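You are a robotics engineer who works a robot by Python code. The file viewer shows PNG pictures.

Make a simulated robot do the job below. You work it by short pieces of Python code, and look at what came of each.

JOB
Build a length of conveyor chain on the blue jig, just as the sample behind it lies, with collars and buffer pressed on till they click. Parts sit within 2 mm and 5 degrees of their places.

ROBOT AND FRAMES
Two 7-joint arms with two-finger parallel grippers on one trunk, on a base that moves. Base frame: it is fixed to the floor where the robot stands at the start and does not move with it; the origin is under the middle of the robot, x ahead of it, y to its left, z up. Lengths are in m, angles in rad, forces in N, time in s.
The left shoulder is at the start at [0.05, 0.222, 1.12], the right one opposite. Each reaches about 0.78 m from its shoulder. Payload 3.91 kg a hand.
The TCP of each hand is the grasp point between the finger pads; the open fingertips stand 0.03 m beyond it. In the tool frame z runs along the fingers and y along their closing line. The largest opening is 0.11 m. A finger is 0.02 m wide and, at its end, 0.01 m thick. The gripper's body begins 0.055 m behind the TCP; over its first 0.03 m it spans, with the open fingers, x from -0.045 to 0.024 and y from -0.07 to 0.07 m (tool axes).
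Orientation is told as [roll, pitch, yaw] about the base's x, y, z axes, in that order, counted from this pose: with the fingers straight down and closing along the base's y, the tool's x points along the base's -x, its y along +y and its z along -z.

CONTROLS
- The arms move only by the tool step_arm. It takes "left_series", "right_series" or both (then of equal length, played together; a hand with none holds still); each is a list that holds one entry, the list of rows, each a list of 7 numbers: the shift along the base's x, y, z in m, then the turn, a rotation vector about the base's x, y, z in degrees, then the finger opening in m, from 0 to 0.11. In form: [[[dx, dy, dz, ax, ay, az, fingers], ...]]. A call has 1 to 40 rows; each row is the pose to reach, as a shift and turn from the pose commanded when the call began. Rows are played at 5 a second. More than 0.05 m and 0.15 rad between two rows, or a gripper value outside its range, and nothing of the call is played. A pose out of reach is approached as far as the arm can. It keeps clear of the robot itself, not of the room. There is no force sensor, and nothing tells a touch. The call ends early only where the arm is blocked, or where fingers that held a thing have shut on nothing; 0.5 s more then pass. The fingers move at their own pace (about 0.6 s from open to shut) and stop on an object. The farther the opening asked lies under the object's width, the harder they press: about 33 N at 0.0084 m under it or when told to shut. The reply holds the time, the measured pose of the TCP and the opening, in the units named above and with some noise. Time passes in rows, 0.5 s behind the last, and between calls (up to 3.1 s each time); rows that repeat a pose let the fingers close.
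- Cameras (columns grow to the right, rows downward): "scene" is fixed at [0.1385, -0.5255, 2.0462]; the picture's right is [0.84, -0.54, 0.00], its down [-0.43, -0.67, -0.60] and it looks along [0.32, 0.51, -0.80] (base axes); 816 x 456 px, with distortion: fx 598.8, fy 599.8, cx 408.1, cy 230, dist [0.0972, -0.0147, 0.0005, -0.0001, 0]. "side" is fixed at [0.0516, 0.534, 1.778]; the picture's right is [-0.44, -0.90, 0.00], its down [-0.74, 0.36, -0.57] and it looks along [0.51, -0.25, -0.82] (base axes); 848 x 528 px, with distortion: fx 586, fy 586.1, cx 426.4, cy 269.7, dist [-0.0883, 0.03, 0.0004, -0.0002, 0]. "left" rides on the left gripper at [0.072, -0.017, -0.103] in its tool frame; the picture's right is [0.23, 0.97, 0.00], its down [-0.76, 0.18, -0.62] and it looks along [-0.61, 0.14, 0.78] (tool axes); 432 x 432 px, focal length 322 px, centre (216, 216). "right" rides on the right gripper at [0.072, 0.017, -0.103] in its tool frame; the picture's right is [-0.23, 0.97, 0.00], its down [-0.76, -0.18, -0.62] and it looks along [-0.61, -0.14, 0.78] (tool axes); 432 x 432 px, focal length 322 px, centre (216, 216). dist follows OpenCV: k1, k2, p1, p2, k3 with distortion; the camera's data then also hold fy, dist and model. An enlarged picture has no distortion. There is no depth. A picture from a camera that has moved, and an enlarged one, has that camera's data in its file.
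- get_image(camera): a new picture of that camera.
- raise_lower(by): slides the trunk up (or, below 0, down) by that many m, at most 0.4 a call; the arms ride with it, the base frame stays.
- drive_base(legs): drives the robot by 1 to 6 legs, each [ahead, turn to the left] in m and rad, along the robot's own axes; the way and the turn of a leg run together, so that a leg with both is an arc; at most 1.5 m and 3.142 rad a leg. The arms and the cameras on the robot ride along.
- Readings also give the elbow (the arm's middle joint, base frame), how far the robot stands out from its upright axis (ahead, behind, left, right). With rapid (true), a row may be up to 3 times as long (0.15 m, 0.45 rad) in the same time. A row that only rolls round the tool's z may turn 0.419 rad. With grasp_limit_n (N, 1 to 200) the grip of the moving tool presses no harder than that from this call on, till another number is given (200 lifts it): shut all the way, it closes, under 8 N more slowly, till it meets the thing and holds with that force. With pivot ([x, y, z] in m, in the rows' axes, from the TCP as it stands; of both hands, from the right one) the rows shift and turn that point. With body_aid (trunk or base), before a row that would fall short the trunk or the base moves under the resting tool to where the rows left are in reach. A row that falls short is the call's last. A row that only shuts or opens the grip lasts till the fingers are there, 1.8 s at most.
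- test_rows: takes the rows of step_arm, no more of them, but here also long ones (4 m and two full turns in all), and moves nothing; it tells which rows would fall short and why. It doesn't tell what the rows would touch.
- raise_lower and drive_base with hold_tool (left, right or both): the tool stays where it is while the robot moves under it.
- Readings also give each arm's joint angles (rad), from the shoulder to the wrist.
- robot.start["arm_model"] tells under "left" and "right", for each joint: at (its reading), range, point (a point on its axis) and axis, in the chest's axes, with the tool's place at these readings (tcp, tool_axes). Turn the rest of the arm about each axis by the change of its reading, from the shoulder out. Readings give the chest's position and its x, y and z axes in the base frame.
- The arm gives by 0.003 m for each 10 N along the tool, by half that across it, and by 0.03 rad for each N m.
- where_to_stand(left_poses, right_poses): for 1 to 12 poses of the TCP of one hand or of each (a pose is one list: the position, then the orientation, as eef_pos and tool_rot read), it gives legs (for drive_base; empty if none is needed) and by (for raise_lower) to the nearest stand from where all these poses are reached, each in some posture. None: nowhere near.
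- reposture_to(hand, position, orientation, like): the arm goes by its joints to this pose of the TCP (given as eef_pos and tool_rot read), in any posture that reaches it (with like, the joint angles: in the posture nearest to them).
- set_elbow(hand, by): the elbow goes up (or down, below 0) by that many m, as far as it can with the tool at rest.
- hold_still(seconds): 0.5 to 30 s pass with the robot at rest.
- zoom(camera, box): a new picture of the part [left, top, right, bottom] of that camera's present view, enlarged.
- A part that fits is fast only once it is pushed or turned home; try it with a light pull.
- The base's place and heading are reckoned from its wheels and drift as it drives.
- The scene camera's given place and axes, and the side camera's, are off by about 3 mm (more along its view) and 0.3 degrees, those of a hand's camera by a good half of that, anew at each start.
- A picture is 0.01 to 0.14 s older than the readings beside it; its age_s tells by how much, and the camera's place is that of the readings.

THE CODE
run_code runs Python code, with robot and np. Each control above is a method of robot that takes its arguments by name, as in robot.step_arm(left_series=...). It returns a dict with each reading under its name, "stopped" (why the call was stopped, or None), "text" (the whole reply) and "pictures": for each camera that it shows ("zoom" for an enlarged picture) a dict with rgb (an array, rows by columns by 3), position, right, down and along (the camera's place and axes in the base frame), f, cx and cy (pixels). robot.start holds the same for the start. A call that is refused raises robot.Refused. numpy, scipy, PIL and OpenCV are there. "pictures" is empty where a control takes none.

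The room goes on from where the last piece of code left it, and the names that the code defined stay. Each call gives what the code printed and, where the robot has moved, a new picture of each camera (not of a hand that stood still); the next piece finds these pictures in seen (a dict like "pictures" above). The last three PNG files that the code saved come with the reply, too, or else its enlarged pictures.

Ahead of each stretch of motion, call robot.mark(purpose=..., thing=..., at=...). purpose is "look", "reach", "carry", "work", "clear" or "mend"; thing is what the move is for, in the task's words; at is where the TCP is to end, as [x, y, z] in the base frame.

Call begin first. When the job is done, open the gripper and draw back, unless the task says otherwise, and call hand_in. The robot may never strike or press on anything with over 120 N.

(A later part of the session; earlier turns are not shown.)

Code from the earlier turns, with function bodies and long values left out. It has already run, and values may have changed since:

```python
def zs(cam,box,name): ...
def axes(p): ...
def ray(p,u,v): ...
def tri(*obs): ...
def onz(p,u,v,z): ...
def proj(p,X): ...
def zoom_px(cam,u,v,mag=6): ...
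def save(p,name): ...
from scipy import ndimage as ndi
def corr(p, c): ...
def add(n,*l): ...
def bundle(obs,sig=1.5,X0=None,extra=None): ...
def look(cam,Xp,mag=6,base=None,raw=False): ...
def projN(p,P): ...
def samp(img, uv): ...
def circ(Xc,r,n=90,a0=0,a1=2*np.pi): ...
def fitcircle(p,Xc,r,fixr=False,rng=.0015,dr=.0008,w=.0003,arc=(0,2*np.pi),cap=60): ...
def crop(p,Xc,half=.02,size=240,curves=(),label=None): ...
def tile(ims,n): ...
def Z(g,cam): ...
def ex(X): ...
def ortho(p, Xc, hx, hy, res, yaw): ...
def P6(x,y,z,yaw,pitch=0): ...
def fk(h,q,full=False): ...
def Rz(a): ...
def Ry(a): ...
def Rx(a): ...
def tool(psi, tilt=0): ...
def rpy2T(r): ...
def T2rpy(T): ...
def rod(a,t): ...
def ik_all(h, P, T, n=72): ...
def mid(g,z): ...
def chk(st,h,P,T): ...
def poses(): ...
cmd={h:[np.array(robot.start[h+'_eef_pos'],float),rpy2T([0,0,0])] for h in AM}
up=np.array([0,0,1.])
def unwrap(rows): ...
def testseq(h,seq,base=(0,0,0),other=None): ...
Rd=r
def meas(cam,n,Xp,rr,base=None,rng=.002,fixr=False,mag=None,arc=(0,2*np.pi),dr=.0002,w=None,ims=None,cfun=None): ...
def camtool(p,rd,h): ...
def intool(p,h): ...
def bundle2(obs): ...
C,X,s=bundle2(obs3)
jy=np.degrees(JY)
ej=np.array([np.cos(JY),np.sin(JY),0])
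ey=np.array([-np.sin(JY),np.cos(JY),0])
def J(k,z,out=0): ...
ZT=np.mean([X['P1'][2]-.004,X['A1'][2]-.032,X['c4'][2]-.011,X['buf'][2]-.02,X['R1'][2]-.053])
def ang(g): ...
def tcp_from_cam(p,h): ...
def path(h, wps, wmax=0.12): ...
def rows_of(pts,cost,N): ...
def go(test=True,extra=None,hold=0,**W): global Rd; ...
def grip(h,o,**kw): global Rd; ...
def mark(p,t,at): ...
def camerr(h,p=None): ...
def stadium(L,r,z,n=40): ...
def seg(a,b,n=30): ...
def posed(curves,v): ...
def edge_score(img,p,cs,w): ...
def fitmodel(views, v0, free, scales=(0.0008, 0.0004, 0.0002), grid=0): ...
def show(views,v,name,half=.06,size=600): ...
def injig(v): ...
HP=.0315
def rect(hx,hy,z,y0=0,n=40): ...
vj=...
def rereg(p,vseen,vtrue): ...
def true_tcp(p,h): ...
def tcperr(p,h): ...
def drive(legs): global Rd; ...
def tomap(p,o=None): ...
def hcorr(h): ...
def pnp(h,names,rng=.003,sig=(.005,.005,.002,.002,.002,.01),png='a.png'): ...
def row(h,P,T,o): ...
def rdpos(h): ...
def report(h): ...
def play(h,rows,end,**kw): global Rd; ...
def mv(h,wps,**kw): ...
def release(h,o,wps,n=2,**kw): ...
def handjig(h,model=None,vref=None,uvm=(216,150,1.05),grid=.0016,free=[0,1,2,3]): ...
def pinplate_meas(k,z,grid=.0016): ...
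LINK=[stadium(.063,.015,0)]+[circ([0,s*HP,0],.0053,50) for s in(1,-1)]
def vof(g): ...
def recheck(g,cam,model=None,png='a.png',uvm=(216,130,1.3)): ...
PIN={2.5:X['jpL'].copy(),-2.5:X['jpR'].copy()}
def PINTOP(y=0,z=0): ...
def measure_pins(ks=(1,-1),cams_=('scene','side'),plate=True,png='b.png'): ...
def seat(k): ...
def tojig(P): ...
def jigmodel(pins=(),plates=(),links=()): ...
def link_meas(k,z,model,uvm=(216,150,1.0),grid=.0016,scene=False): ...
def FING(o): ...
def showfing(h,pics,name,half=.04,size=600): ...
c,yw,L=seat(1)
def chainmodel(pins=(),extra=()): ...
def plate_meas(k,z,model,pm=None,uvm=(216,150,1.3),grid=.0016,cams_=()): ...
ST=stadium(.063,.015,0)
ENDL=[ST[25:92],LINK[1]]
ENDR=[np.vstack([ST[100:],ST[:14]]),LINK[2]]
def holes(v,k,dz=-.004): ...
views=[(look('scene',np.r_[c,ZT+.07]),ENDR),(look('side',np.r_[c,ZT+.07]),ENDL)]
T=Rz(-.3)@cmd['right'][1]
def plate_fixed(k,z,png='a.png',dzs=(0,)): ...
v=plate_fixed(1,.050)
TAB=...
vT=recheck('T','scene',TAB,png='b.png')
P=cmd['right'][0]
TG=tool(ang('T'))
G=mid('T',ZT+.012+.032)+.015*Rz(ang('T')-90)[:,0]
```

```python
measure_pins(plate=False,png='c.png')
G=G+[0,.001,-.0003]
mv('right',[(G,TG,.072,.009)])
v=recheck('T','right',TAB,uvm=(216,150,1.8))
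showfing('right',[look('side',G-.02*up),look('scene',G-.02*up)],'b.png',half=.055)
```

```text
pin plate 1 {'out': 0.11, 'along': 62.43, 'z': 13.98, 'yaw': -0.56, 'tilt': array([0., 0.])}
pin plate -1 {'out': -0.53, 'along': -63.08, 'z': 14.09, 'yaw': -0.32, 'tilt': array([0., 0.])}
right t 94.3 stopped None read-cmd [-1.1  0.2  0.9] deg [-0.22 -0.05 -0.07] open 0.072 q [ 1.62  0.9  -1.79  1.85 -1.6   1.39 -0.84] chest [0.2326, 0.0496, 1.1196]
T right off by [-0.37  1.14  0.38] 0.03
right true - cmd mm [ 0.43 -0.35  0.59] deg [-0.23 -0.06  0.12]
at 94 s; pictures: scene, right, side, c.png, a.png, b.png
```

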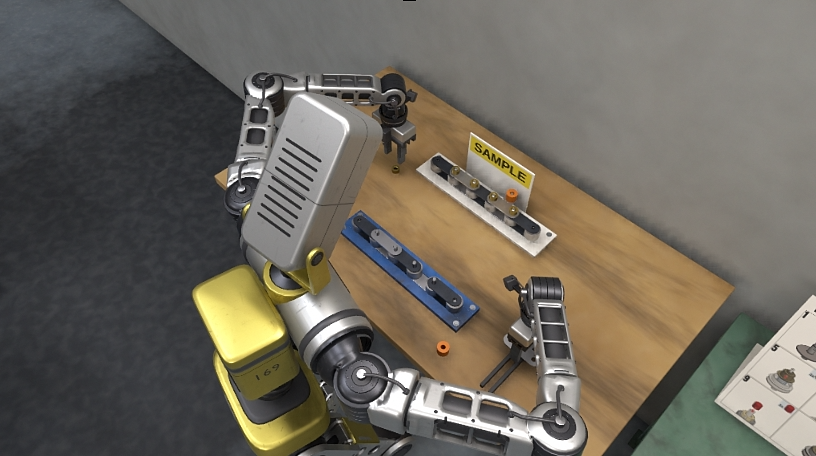

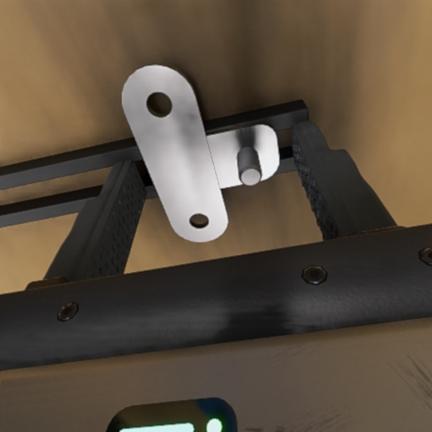

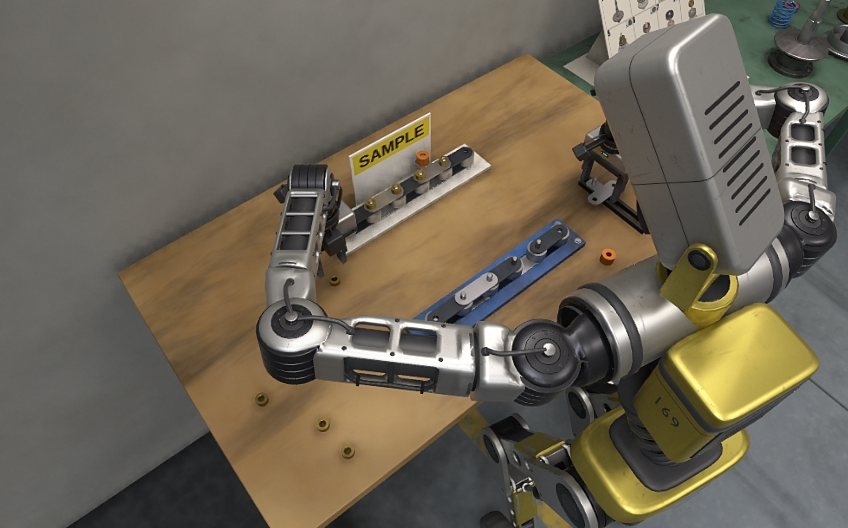

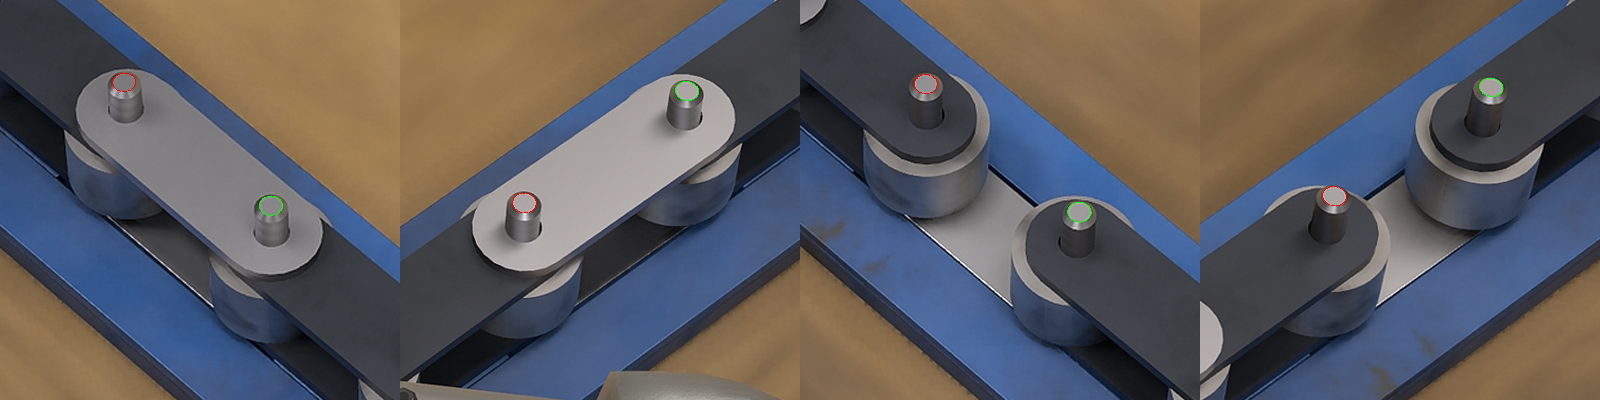

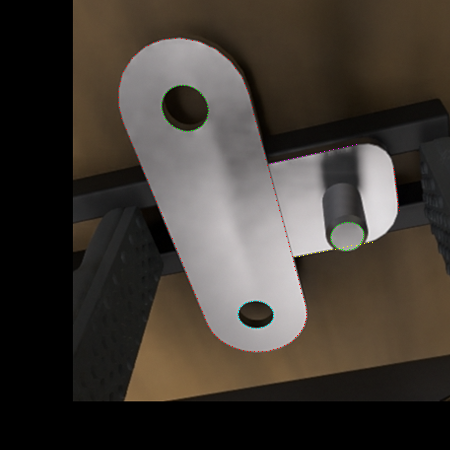

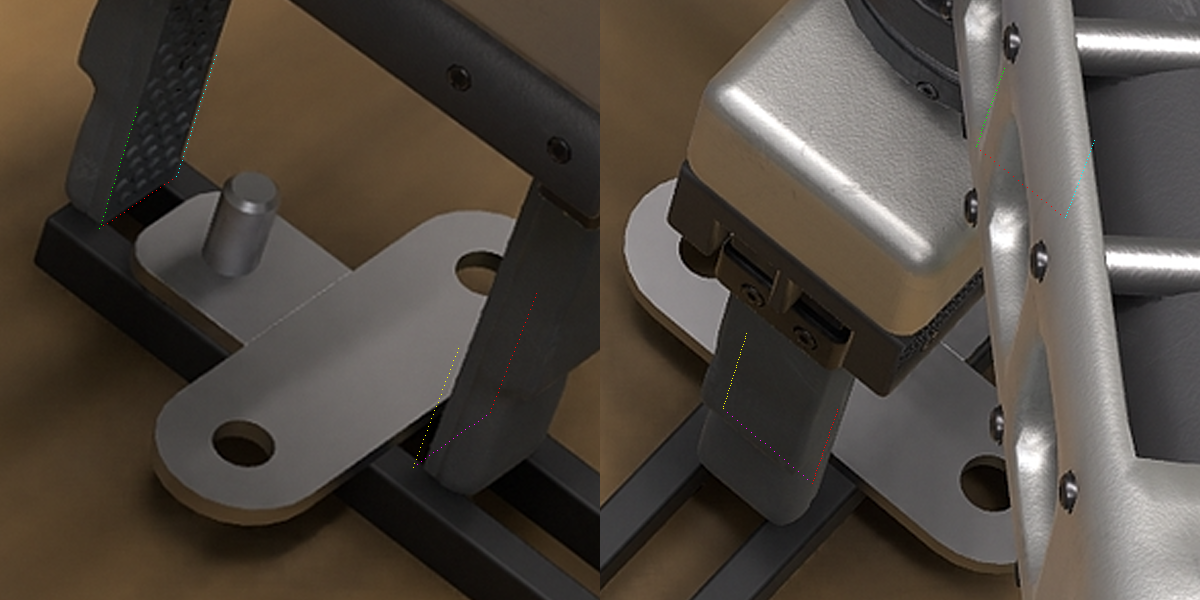

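```python
G=G+[0,0,-.0015]
play('right',[row('right',G,TG,.072),row('right',G,TG,.05)],(G,TG,.05))
recheck('T','right',TAB,uvm=(216,150,1.8),png='c.png')
assert abs(Rd['right_opening']-.059)<.003
c,yw,L=seat(-1);TS=tool(yw+90);H=np.r_[c,G[2]-.012+.063+.008]+.015*Rz(yw)[:,0]
mark('carry','top plate with tab',H-.024*up)
mv('right',[(G+.085*up,TG,.05,.022,.045),(H+.024*up,TS,.05,.04,.022),(H,TS,.05,.01)])
v=plate_meas(-1,.073,chainmodel([-.5,-.5,-.5,.5,.5]),pm=TAB,cams_=('scene','side'),uvm=(216,150,1.1))
```

```text
right t 95.0 stopped None read-cmd [-0.7  0.5  2.4] deg [-0.22 -0.05  0.05] open 0.0594 q [ 1.62  0.9  -1.79  1.85 -1.6   1.39 -0.85] chest [0.2325, 0.0497, 1.1195]
T right off by [0.21 1.24 0.35] 0.03
right true - cmd mm [ 0.12 -0.2   2.18] deg [-0.2  -0.08  0.15]
right t 98.1 stopped None read-cmd [-2.  0. -0.] deg [-0.26 -0.17 -0.05] open 0.0593 q [ 1.73  0.18 -1.7   1.83 -1.45  1.44 -0.16] chest [0.2328, 0.0496, 1.12]
jig in hand cam {'out': -0.13, 'along': 0.28, 'z': 14.72, 'yaw': 0.14, 'tilt': array([0., 0.])}
right true - cmd mm [-0.45 -0.47 -0.08] deg [-0.39 -0.1  -0.23]
{'out': -1.46, 'along': -64.42, 'z': 72.29, 'yaw': -0.59, 'tilt': array([0., 0.])}
{'out': -1.5, 'along': -64.42, 'z': 72.42, 'yaw': -0.66, 'tilt': array([-0.27,  0.42])}
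 hole-pin out -0.81 along -1.36 up 5.19
 hole-pin out -1.18 along -1.36 up 5.48
at 98 s; pictures: scene, right, side, c.png, a.png, b.png
```

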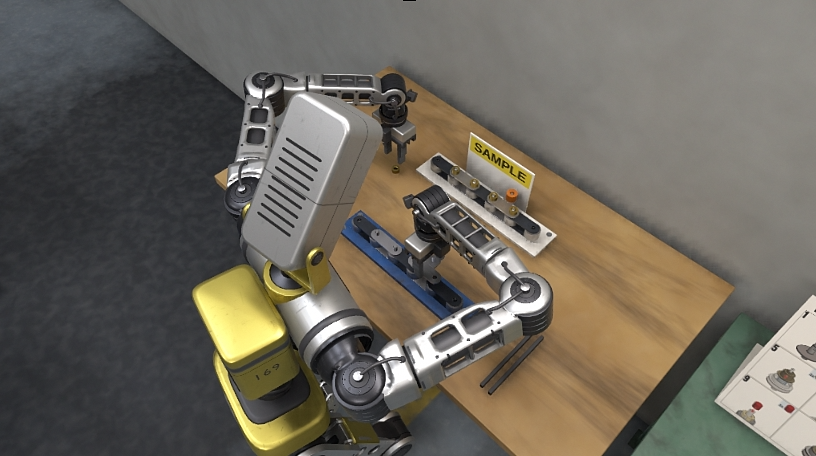

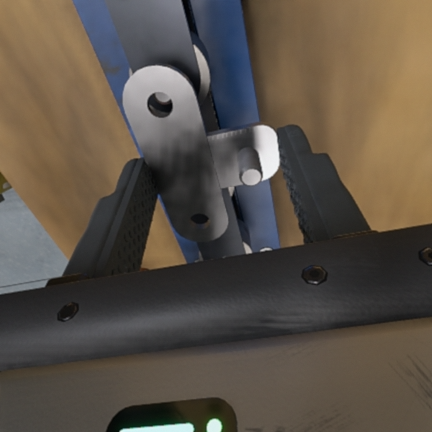

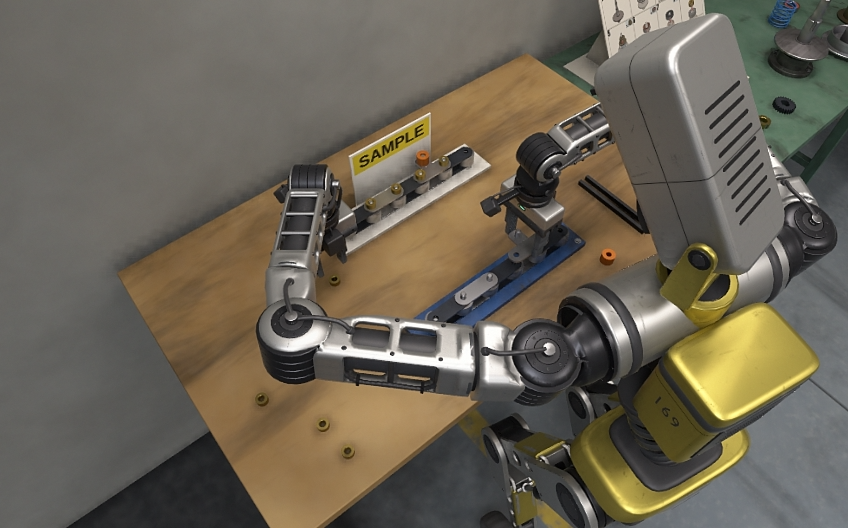

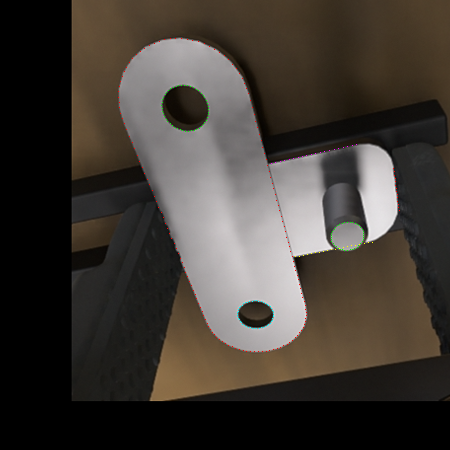

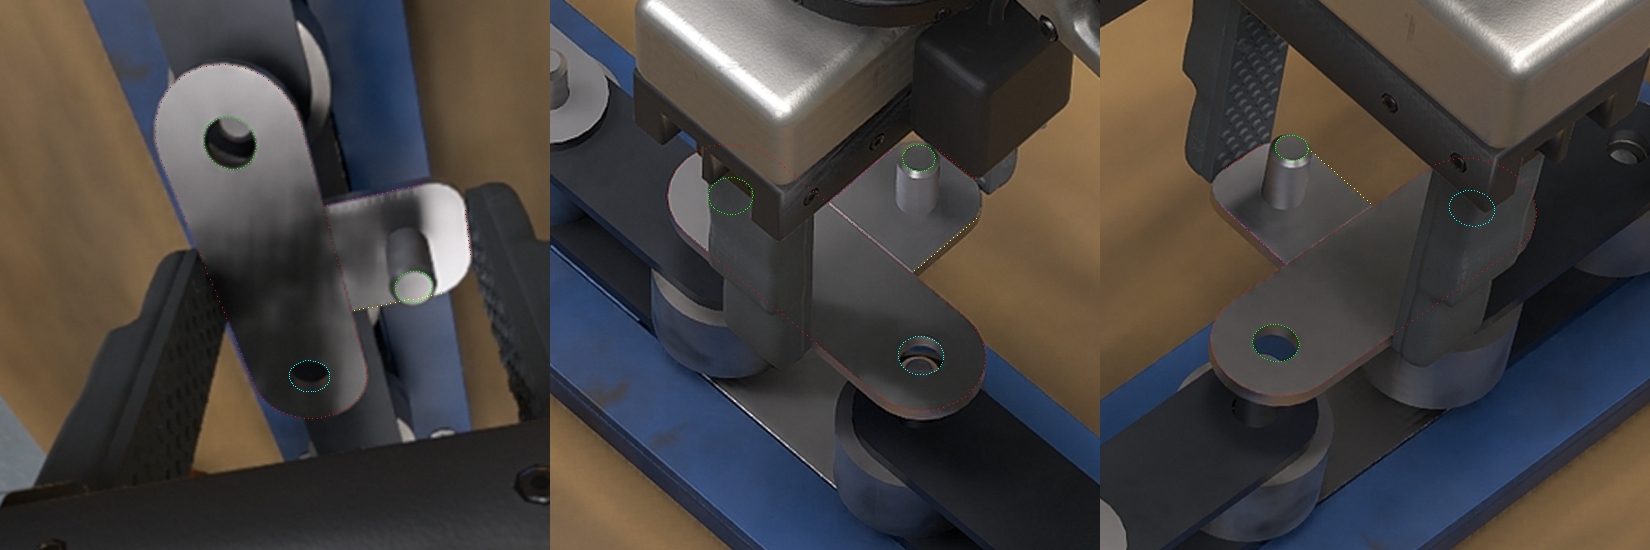

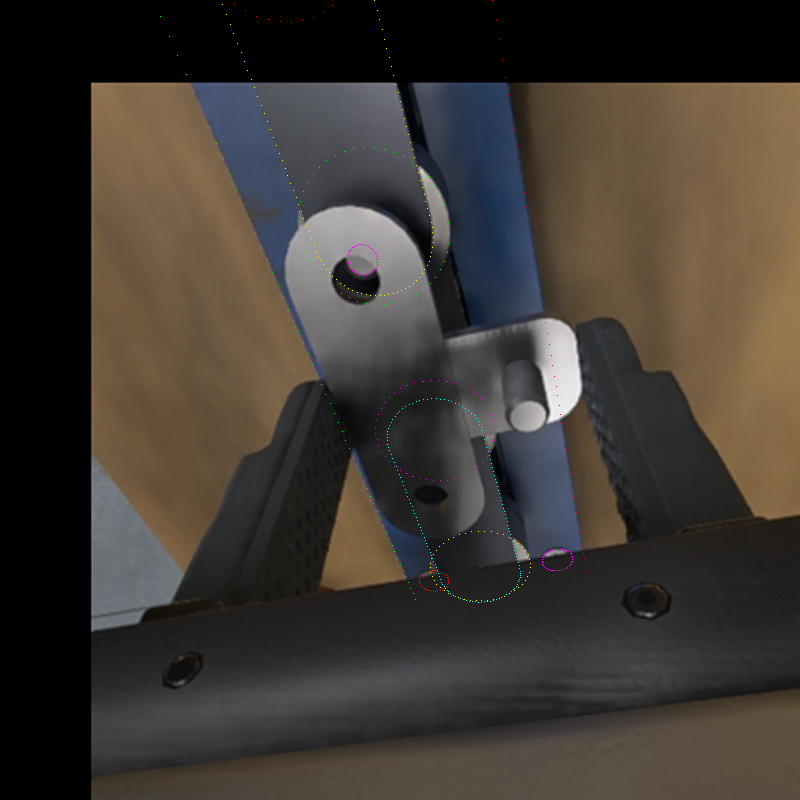

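```python
P=cmd['right'][0]+.001*ej+.0014*ey;T=Rz(.3)@cmd['right'][1]
mv('right',[(P-.003*up,T,.05,.003),(P-.012*up,T,.05,.004)])
v=plate_fixed(-1,.061,'b.png')
assert v[2]-ZT<.063 and (rdpos('right')-cmd['right'][0])[2]<.003
mv('right',[(P-.0232*up,T,.05,.005)])
v=plate_fixed(-1,.050)
```

```text
right t 99.3 stopped None read-cmd [-1.   0.1 -0.4] deg [-0.37  0.09  0.05] open 0.0593 q [ 1.71  0.18 -1.71  1.82 -1.47  1.43 -0.17] chest [0.2325, 0.0496, 1.12]
fixed {'out': -0.19, 'along': -62.96, 'z': 61.44, 'yaw': -0.09, 'tilt': array([0., 0.])}
 hole-pin out 0.22 along 0.12 up -5.64
 hole-pin out 0.47 along 0.11 up -5.64
right t 100.2 stopped None read-cmd [0.8 0.8 0.6] deg [-0.32  0.1   0.11] open 0.0593 q [ 1.69  0.17 -1.73  1.82 -1.49  1.41 -0.16] chest [0.2328, 0.0496, 1.12]
fixed {'out': 0.59, 'along': -62.74, 'z': 50.35, 'yaw': 0.01, 'tilt': array([0., 0.])}
 hole-pin out 0.94 along 0.33 up -16.74
 hole-pin out 1.31 along 0.33 up -16.74
at 100 s; pictures: scene, right, side, b.png, a.png
```

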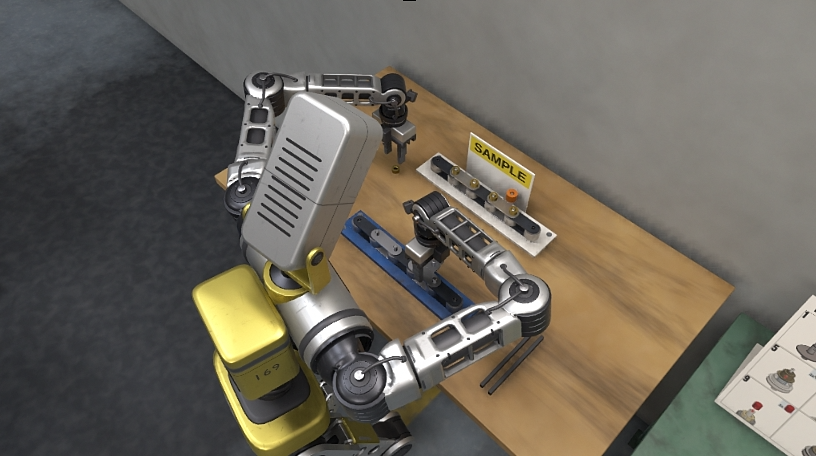

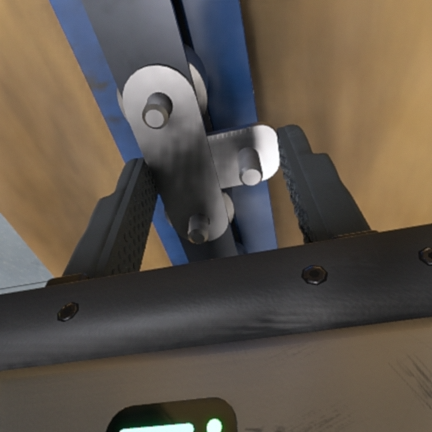

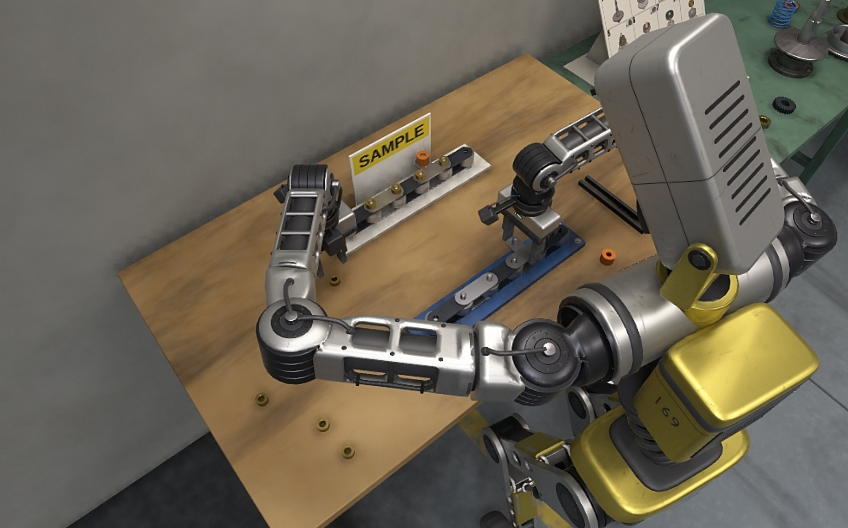

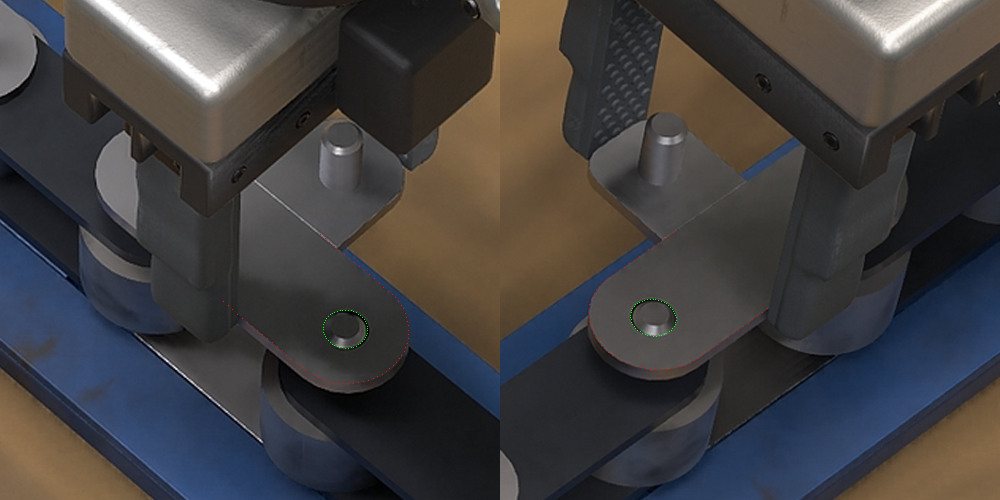

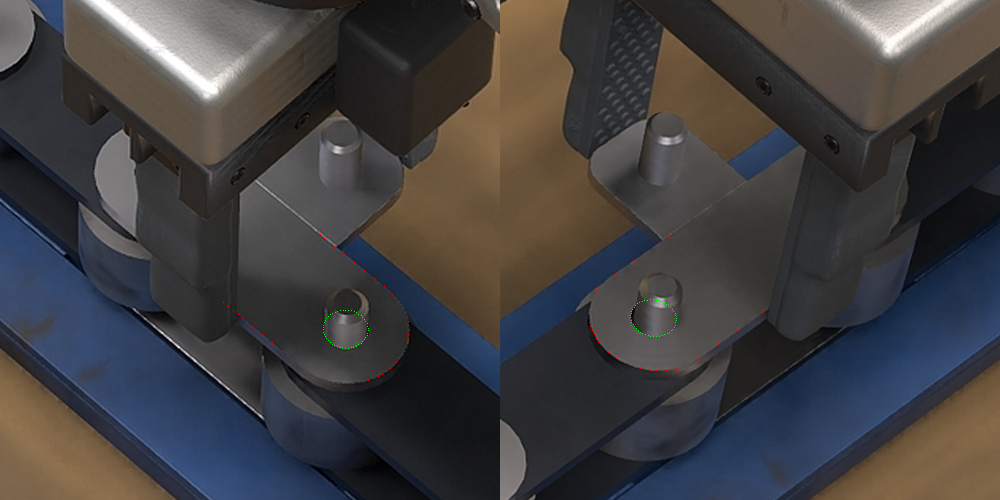

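```python
P=cmd['right'][0];E=np.array([.66,-.19,.965])
mark('clear','top plate with tab',E)
release('right',.072,[(P+.06*up,cmd['right'][1],.072,.022,.025),(E,tool(jy+90),.046,.04)],n=1)
measure_pins(plate=False,png='c.png')
PV={}
def measure_plates(cams_=('scene','side')):
    for k,m in((1,LINK[:1]),(-1,TAB[:1]+TAB[3:])):
        views=[(look(c,J(k,ZT+.05)),m) for c in cams_]
        PV[k]=fitmodel(views,np.r_[J(k,ZT+.05),jy,0,0],[0,1,2,3] if len(cams_)>1 else [0,1,3],grid=.0008);print('top plate',k,injig(PV[k]))
measure_plates()
COL=[circ([0,0,0],.0105,90),circ([0,0,0],.0059,50)]
def collar_check(n,cam,png='a.png'):
    v0=np.r_[X[n],0,0,0]
    if cam in('scene','side'): p=look(cam,X[n])
    else:
        b=hcorr(cam)(robot.get_image(camera=cam)['pictures'][cam]);p=hcorr(cam)(zoom_px(cam,*proj(b,X[n]),4))
    v=fitmodel([(p,COL)],v0,[0,1],grid=.004 if cam in('left','right') else .0024);print(n,cam,'off by',np.round((v-v0)[:3]*1000,2));show([(p,COL)],v,png,half=.02,size=400)
    if cam in('left','right'): return tcperr(rereg(p,v,v0),cam)[0]-cmd[cam][0]
    return (v-v0)[:3]
collar_check('c1','side','b.png');e=collar_check('c1','left')
```

```text
right t 103.3 stopped None read-cmd [ 1.1  0.1 -0.7] deg [ 0.12 -0.03  0.09] open 0.0467 q [ 1.77  0.94 -1.72  1.84 -1.45  1.56 -0.91] chest [0.2328, 0.0497, 1.1191]
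pin plate 1 {'out': 0.11, 'along': 62.44, 'z': 13.98, 'yaw': -0.55, 'tilt': array([0., 0.])}
pin plate -1 {'out': 0.19, 'along': -63.04, 'z': 14.01, 'yaw': -0.09, 'tilt': array([0., 0.])}
top plate 1 {'out': -0.17, 'along': 62.18, 'z': 49.97, 'yaw': -0.46, 'tilt': array([0., 0.])}
top plate -1 {'out': 0.59, 'along': -62.89, 'z': 49.99, 'yaw': -0.06, 'tilt': array([0., 0.])}
c1 side off by [-0.03  0.    0.  ]
c1 left off by [-0.29 -0.3   0.  ]
left true - cmd mm [-0.4   1.7   0.56] deg [-0.07  0.13 -0.34]
at 103 s; pictures: scene, right, side, c.png, b.png, a.png
```

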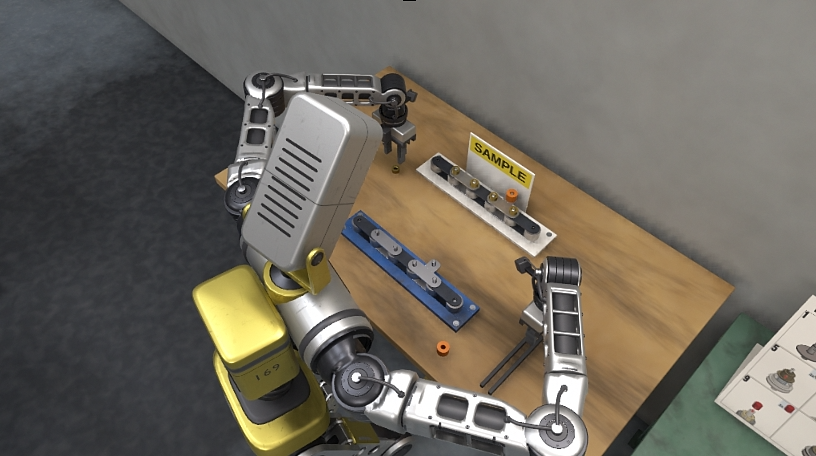

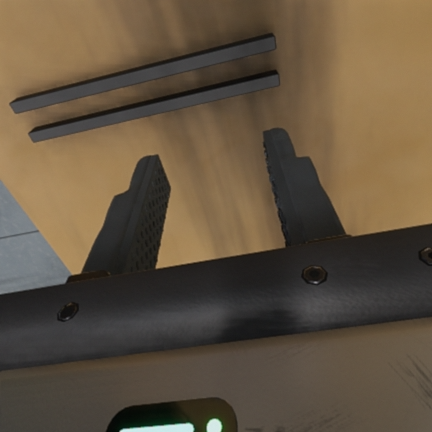

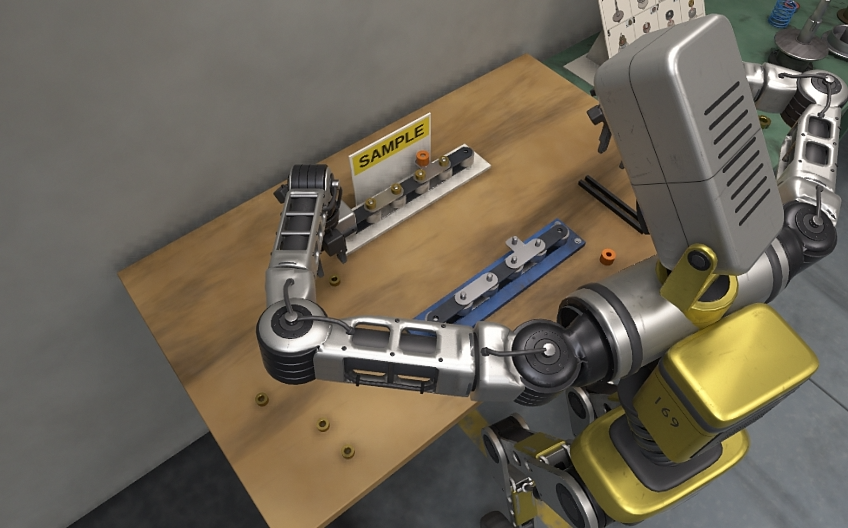

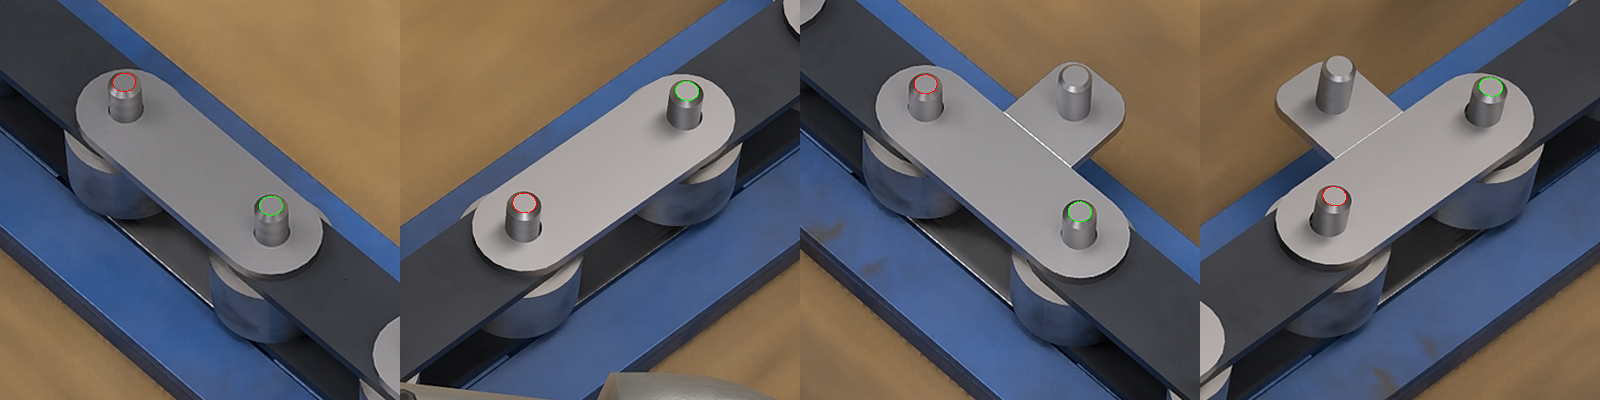

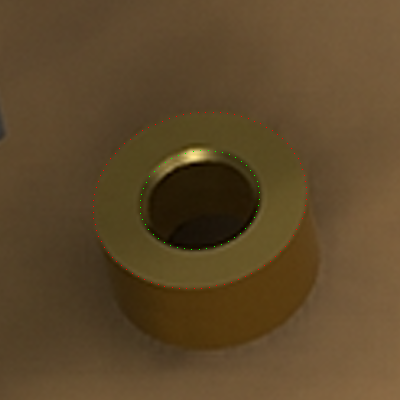

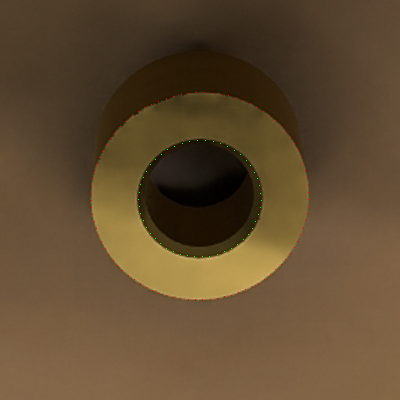

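```python
TJ=tool(jy);G=np.r_[X['c1'][:2],ZT+.0345]-[e[0]+.0003,e[1]*.8,0]
mark('reach','first collar',G)
mv('left',[(G+.02*up,TJ,.036,.016,.01),(G,TJ,.036,.01)])
grip('left',0.)
e2=collar_check('c1','left','c.png')
assert abs(Rd['left_opening']-.02)<.003
k=-1.5;H=np.r_[PIN[k][:2],G[2]+.063+.005]
mark('carry','first collar',H-.018*up)
mv('left',[(G+.09*up,TJ,0.,.025,.045),(H+.022*up,TJ,0.,.045,.02),(H,TJ,0.,.01)])
def topmodel(skip=(),collars=()):
    ex_=[]
    for kk,m in((1,LINK[:1]),(-1,TAB[:1]+TAB[3:])): ex_+=posed(m,PV[kk])
    ex_+=[circ(np.r_[PIN[kk][:2],ZT+.061],.0105,60) for kk in collars]
    return chainmodel([kk for kk in(1.5,.5,-.5,-1.5) if kk not in skip],ex_)
def ring_meas(h,tgt,z,model,R=.0105,Hh=.011,ri=.0059,cams_=('scene',),zs_=(0,)):
    raw=zoom_px(h,216,150,1.1);ph=hcorr(h)(raw);vh=fitmodel([(ph,model)],vj,[0,1,2,3],grid=.0024);print('jig in hand cam',injig(vh))
    pw=rereg(ph,vh,vj);tcperr(pw,h);c0=np.r_[tgt[:2],ZT+z]
    pz=rereg(hcorr(h)(zoom_px(h,*proj(pw,c0-.005*up),3.5)),vh,vj)
    def m_(p,wide):
        d=p['position']-c0;a=np.arctan2(d[1],d[0])
        return [circ([0,0,0],R,70),circ([0,0,0],ri,40),circ([0,0,-Hh],R,30,a-wide,a+wide)]
    views=[(pz,m_(pz,1.2))]
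    for cc in cams_: p=look(cc,c0);views.append((p,m_(p,1.2)))
    def score(v): return sum(edge_score(ndi.gaussian_filter(p['rgb'].astype(float),(1,1,0)),p,posed(cs,v),1.5) for p,cs in views)
    v=max((fitmodel(views,np.r_[c0+dz*up,0,0,0],[0,1,2],grid=.0016) for dz in zs_),key=score)
    d=(v[:3]-tgt)*1000;print('ring-pin out %.2f along %.2f; top z %.2f; bottom over pin top %.2f'%(d@ej,d@ey,(v[2]-ZT)*1000,d[2]-Hh*1000))
    P,T=true_tcp(pz,h);print(' ring top in tool mm',np.round(T.T@(v[:3]-P)*1000,2))
    save(np.hstack([crop(p,v[:3],.028,450,posed(cs,v)) for p,cs in views]+[crop(pw,c0,.09,450,posed(model,vj))]),'a.png');return v
v=ring_meas('left',PIN[k],.079,topmodel([k]),cams_=('scene','side'))
```

```text
left t 105.0 stopped None read-cmd [-1.7  1.6  0.2] deg [-0.15  0.14 -0.32] open 0.0362 q [ 1.67  1.09 -1.89  1.57 -1.52  1.33  0.69] chest [0.2318, 0.0482, 1.121]
left grip 0.0 -> 0.0193 None t 105.5
c1 left off by [ 0.62 -0.42  0.  ]
left true - cmd mm [-0.37  1.75  0.07] deg [-0.18  0.17 -0.31]
left t 108.8 stopped None read-cmd [-2.1 -0.6 -1.4] deg [-0.15  0.14 -0.32] open 0.0193 q [ 1.79  0.26 -1.75  1.93 -1.41  1.38  1.86] chest [0.2321, 0.0496, 1.1198]
jig in hand cam {'out': 0.24, 'along': 1.26, 'z': 12.41, 'yaw': 0.07, 'tilt': array([0., 0.])}
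left true - cmd mm [-0.82 -1.21 -0.46] deg [-0.19  0.18 -0.3 ]
ring-pin out -0.46 along -1.41; top z 79.09; bottom over pin top 5.08
 ring top in tool mm [ 0.7   0.35 22.95]
at 109 s; pictures: scene, left, side, c.png, a.png
```

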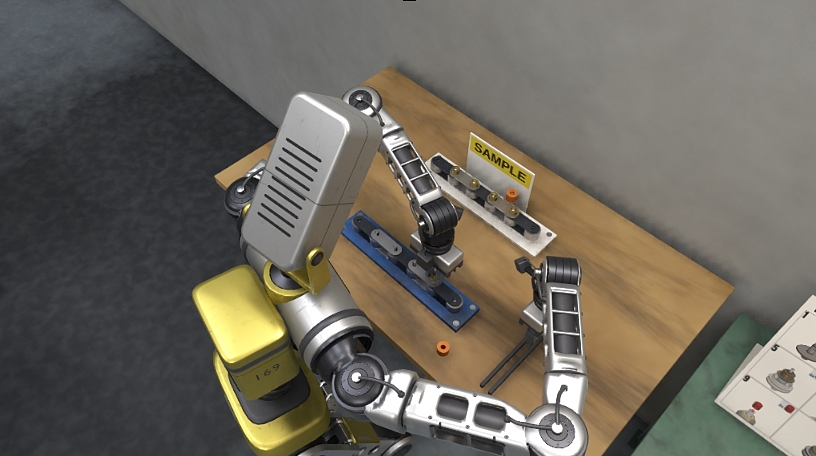

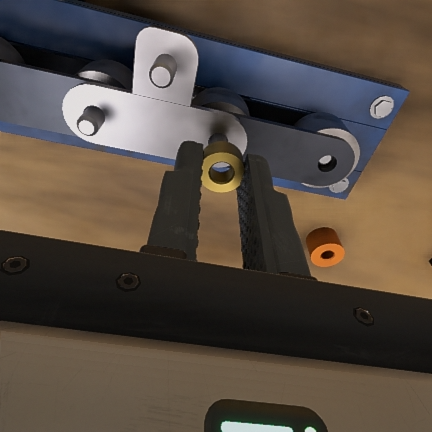

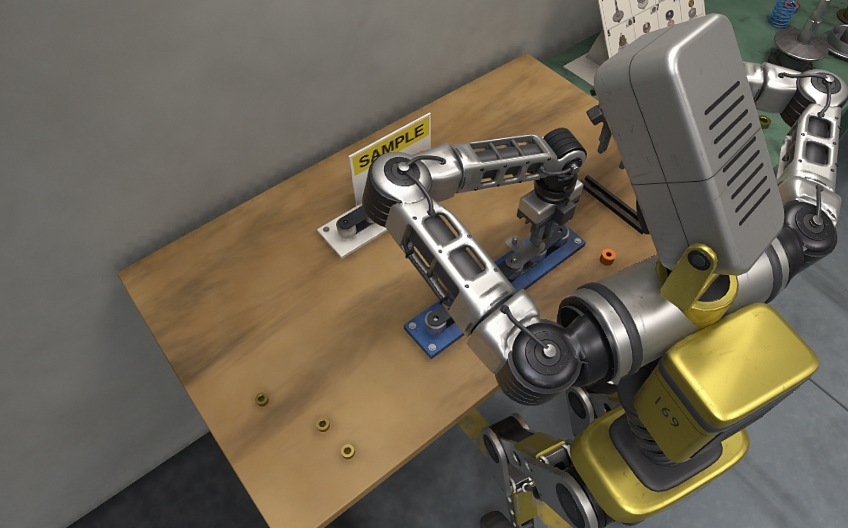

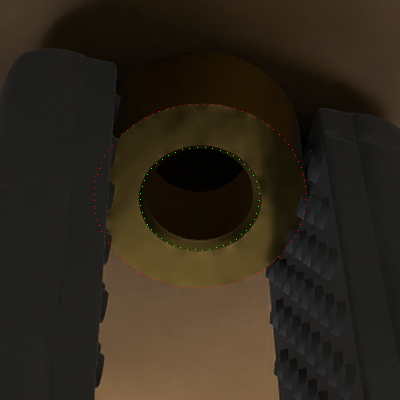

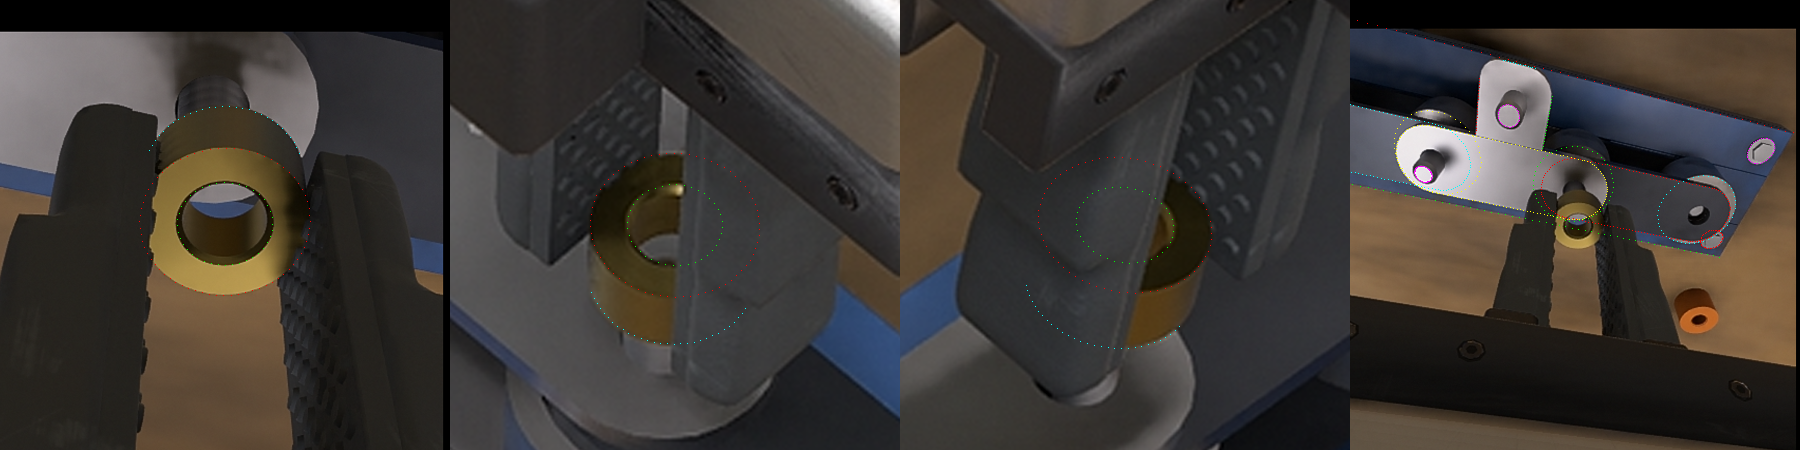

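```python
P=cmd['left'][0]+.0002*ej+.0014*ey;Pseat=P-.0181*up
mv('left',[(P-.003*up,TJ,0.,.003),(Pseat-.001*up,TJ,0.,.004)])
v=ring_meas('left',PIN[k],.061,topmodel([k]),cams_=('scene','side'),zs_=(0,.002,.004))
```

```text
left t 110.5 stopped None read-cmd [-1.7  0.6  1.4] deg [-0.21  0.13 -0.38] open 0.0193 q [ 1.76  0.26 -1.78  1.93 -1.45  1.36  1.86] chest [0.2318, 0.0496, 1.1199]
jig in hand cam {'out': -1.23, 'along': 1.67, 'z': 12.92, 'yaw': -0.01, 'tilt': array([0., 0.])}
left true - cmd mm [-0.08 -0.45  2.03] deg [-0.31  0.2  -0.34]
ring-pin out 0.64 along 0.61; top z 62.47; bottom over pin top -11.54
 ring top in tool mm [ 0.72  0.26 22.96]
at 111 s; pictures: scene, left, side, a.png
```

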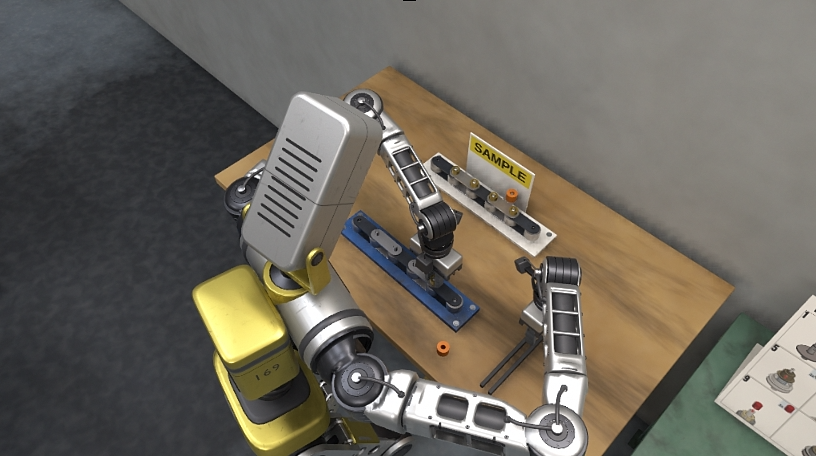

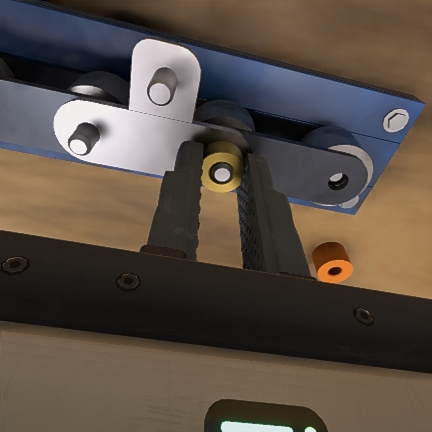

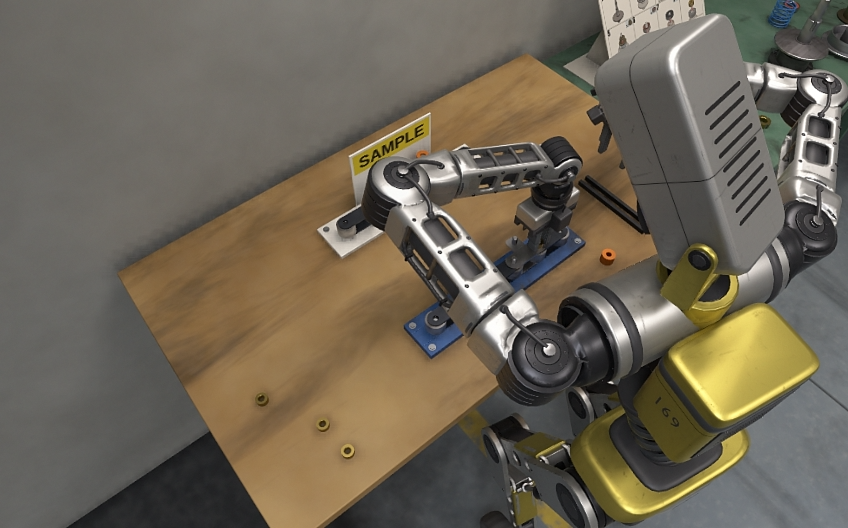

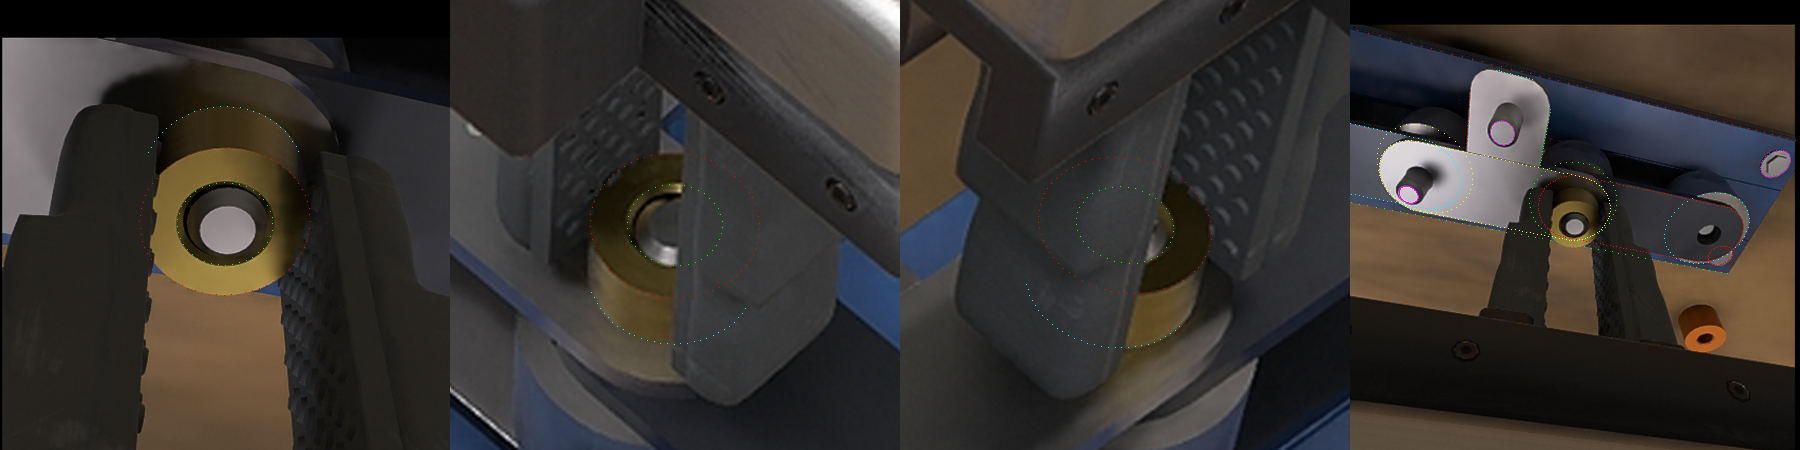

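```python
print('sample collar tops',[(round((X[n][2]-ZT)*1000,2)) for n in('s0','s1','s2','s3','s4','s5','s6')])
mark('work','first collar',Pseat)
mv('left',[(Pseat-.008*up,TJ,0.,.003)])
v=ring_meas('left',PIN[k],.061,topmodel([k]),cams_=('scene','side'),zs_=(0,.002))
```

```text
sample collar tops [np.float64(46.19), np.float64(61.39), np.float64(61.34), np.float64(61.49), np.float64(61.4), np.float64(46.2), np.float64(70.44)]
left t 111.6 stopped None read-cmd [-2.2 -0.   6.5] deg [-0.34 -0.08 -0.15] open 0.0194 q [ 1.76  0.26 -1.78  1.93 -1.46  1.35  1.86] chest [0.2294, 0.0494, 1.1205]
jig in hand cam {'out': -0.76, 'along': -0.13, 'z': 12.92, 'yaw': 0.07, 'tilt': array([0., 0.])}
left true - cmd mm [-0.24 -0.82  7.32] deg [-0.31 -0.06 -0.17]
ring-pin out 0.43 along 0.22; top z 61.44; bottom over pin top -12.57
 ring top in tool mm [ 0.65  0.31 22.29]
at 112 s; pictures: scene, side, a.png
```

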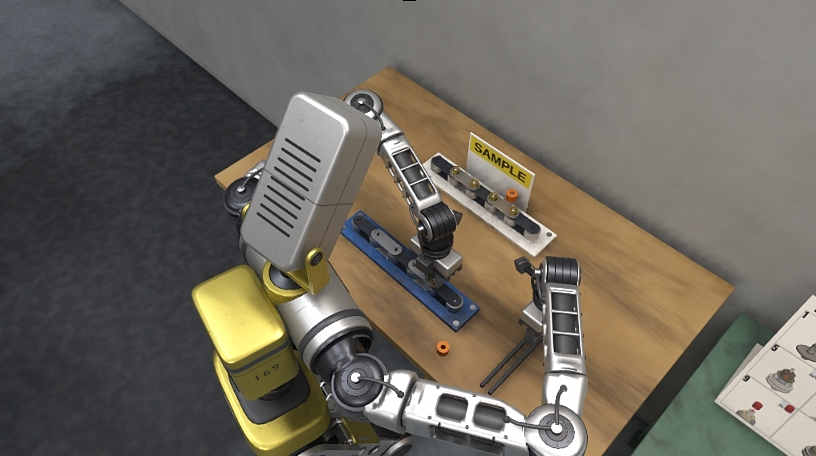

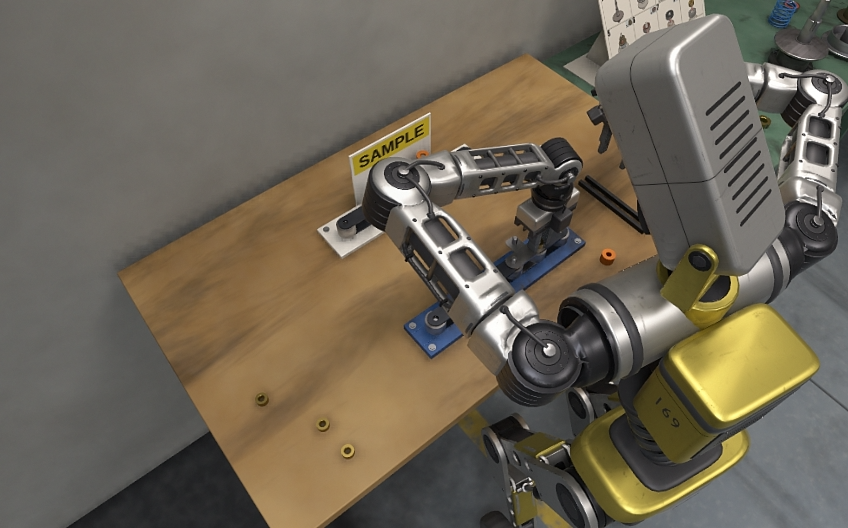

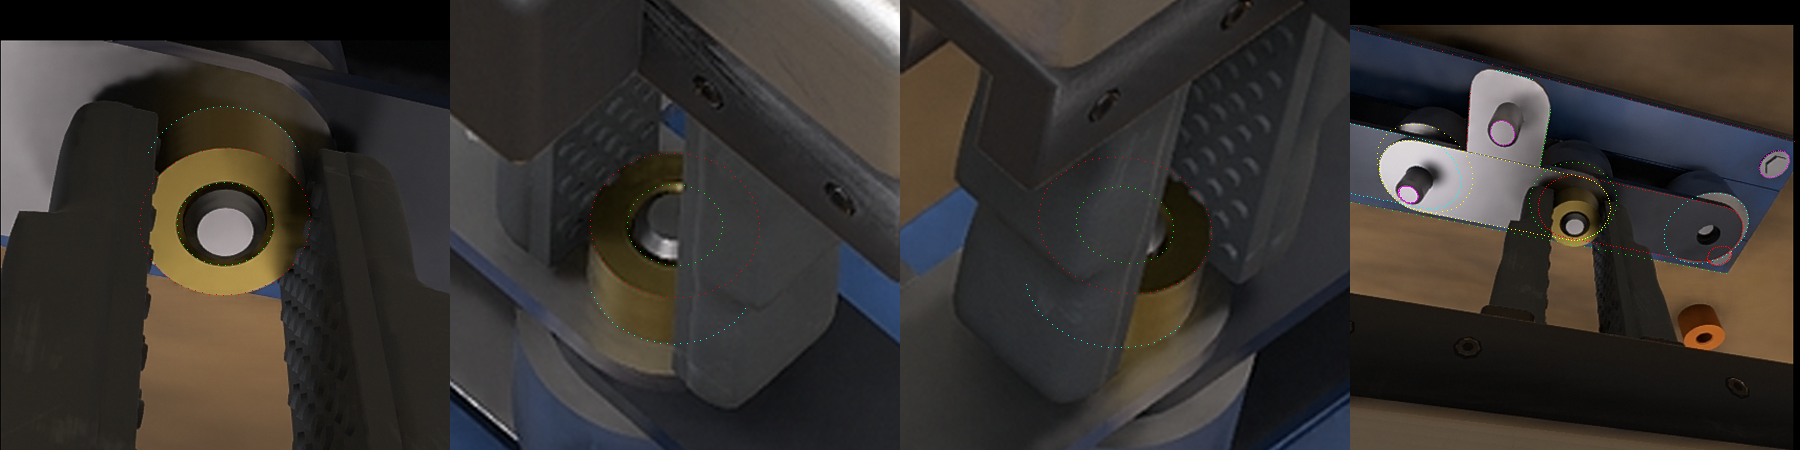

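```python
mv('left',[(Pseat+.0025*up,TJ,0.,.005)])
def pin_over(h,v,rp=.0034,exp=.0016):
    # height of the pin top over the ring top, from the hand camera alone
    b=hcorr(h)(robot.get_image(camera=h)['pictures'][h]);p=hcorr(h)(zoom_px(h,*proj(b,v[:3]),5))
    vr=fitmodel([(p,COL)],v,[0,1],grid=.0024)
    vp=fitmodel([(p,[circ([0,0,0],rp,60)])],vr+[0,0,exp,0,0,0],[0,1],scales=(.0004,.0002,.0001),grid=.002)
    o,d=ray(p,*projN(p,vp[:3]));t=((vr[:2]-o[:2])@d[:2])/(d[:2]@d[:2]);Xp=o+t*d
    print('pin top over ring top mm %.2f (side offset %.2f)'%((Xp[2]-vr[2])*1000,np.linalg.norm(Xp[:2]-vr[:2])*1000));return Xp[2]-vr[2]
v=ring_meas('left',PIN[k],.0615,topmodel([k]),cams_=('scene','side'),zs_=(0,.002));pin_over('left',v)
```

```text
left t 112.6 stopped None read-cmd [-2.  -0.  -4.1] deg [-0.22  0.19 -0.32] open 0.019 q [ 1.76  0.26 -1.78  1.93 -1.45  1.35  1.86] chest [0.2334, 0.0494, 1.1192]
jig in hand cam {'out': -0.54, 'along': 2.01, 'z': 14.33, 'yaw': 0.05, 'tilt': array([0., 0.])}
left true - cmd mm [-0.02 -0.88 -3.33] deg [-0.15  0.15 -0.3 ]
ring-pin out 0.53 along 0.21; top z 61.57; bottom over pin top -12.44
 ring top in tool mm [ 0.61  0.28 22.  ]
pin top over ring top mm 1.73 (side offset 0.02)
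at 113 s; pictures: scene, side, a.png
```

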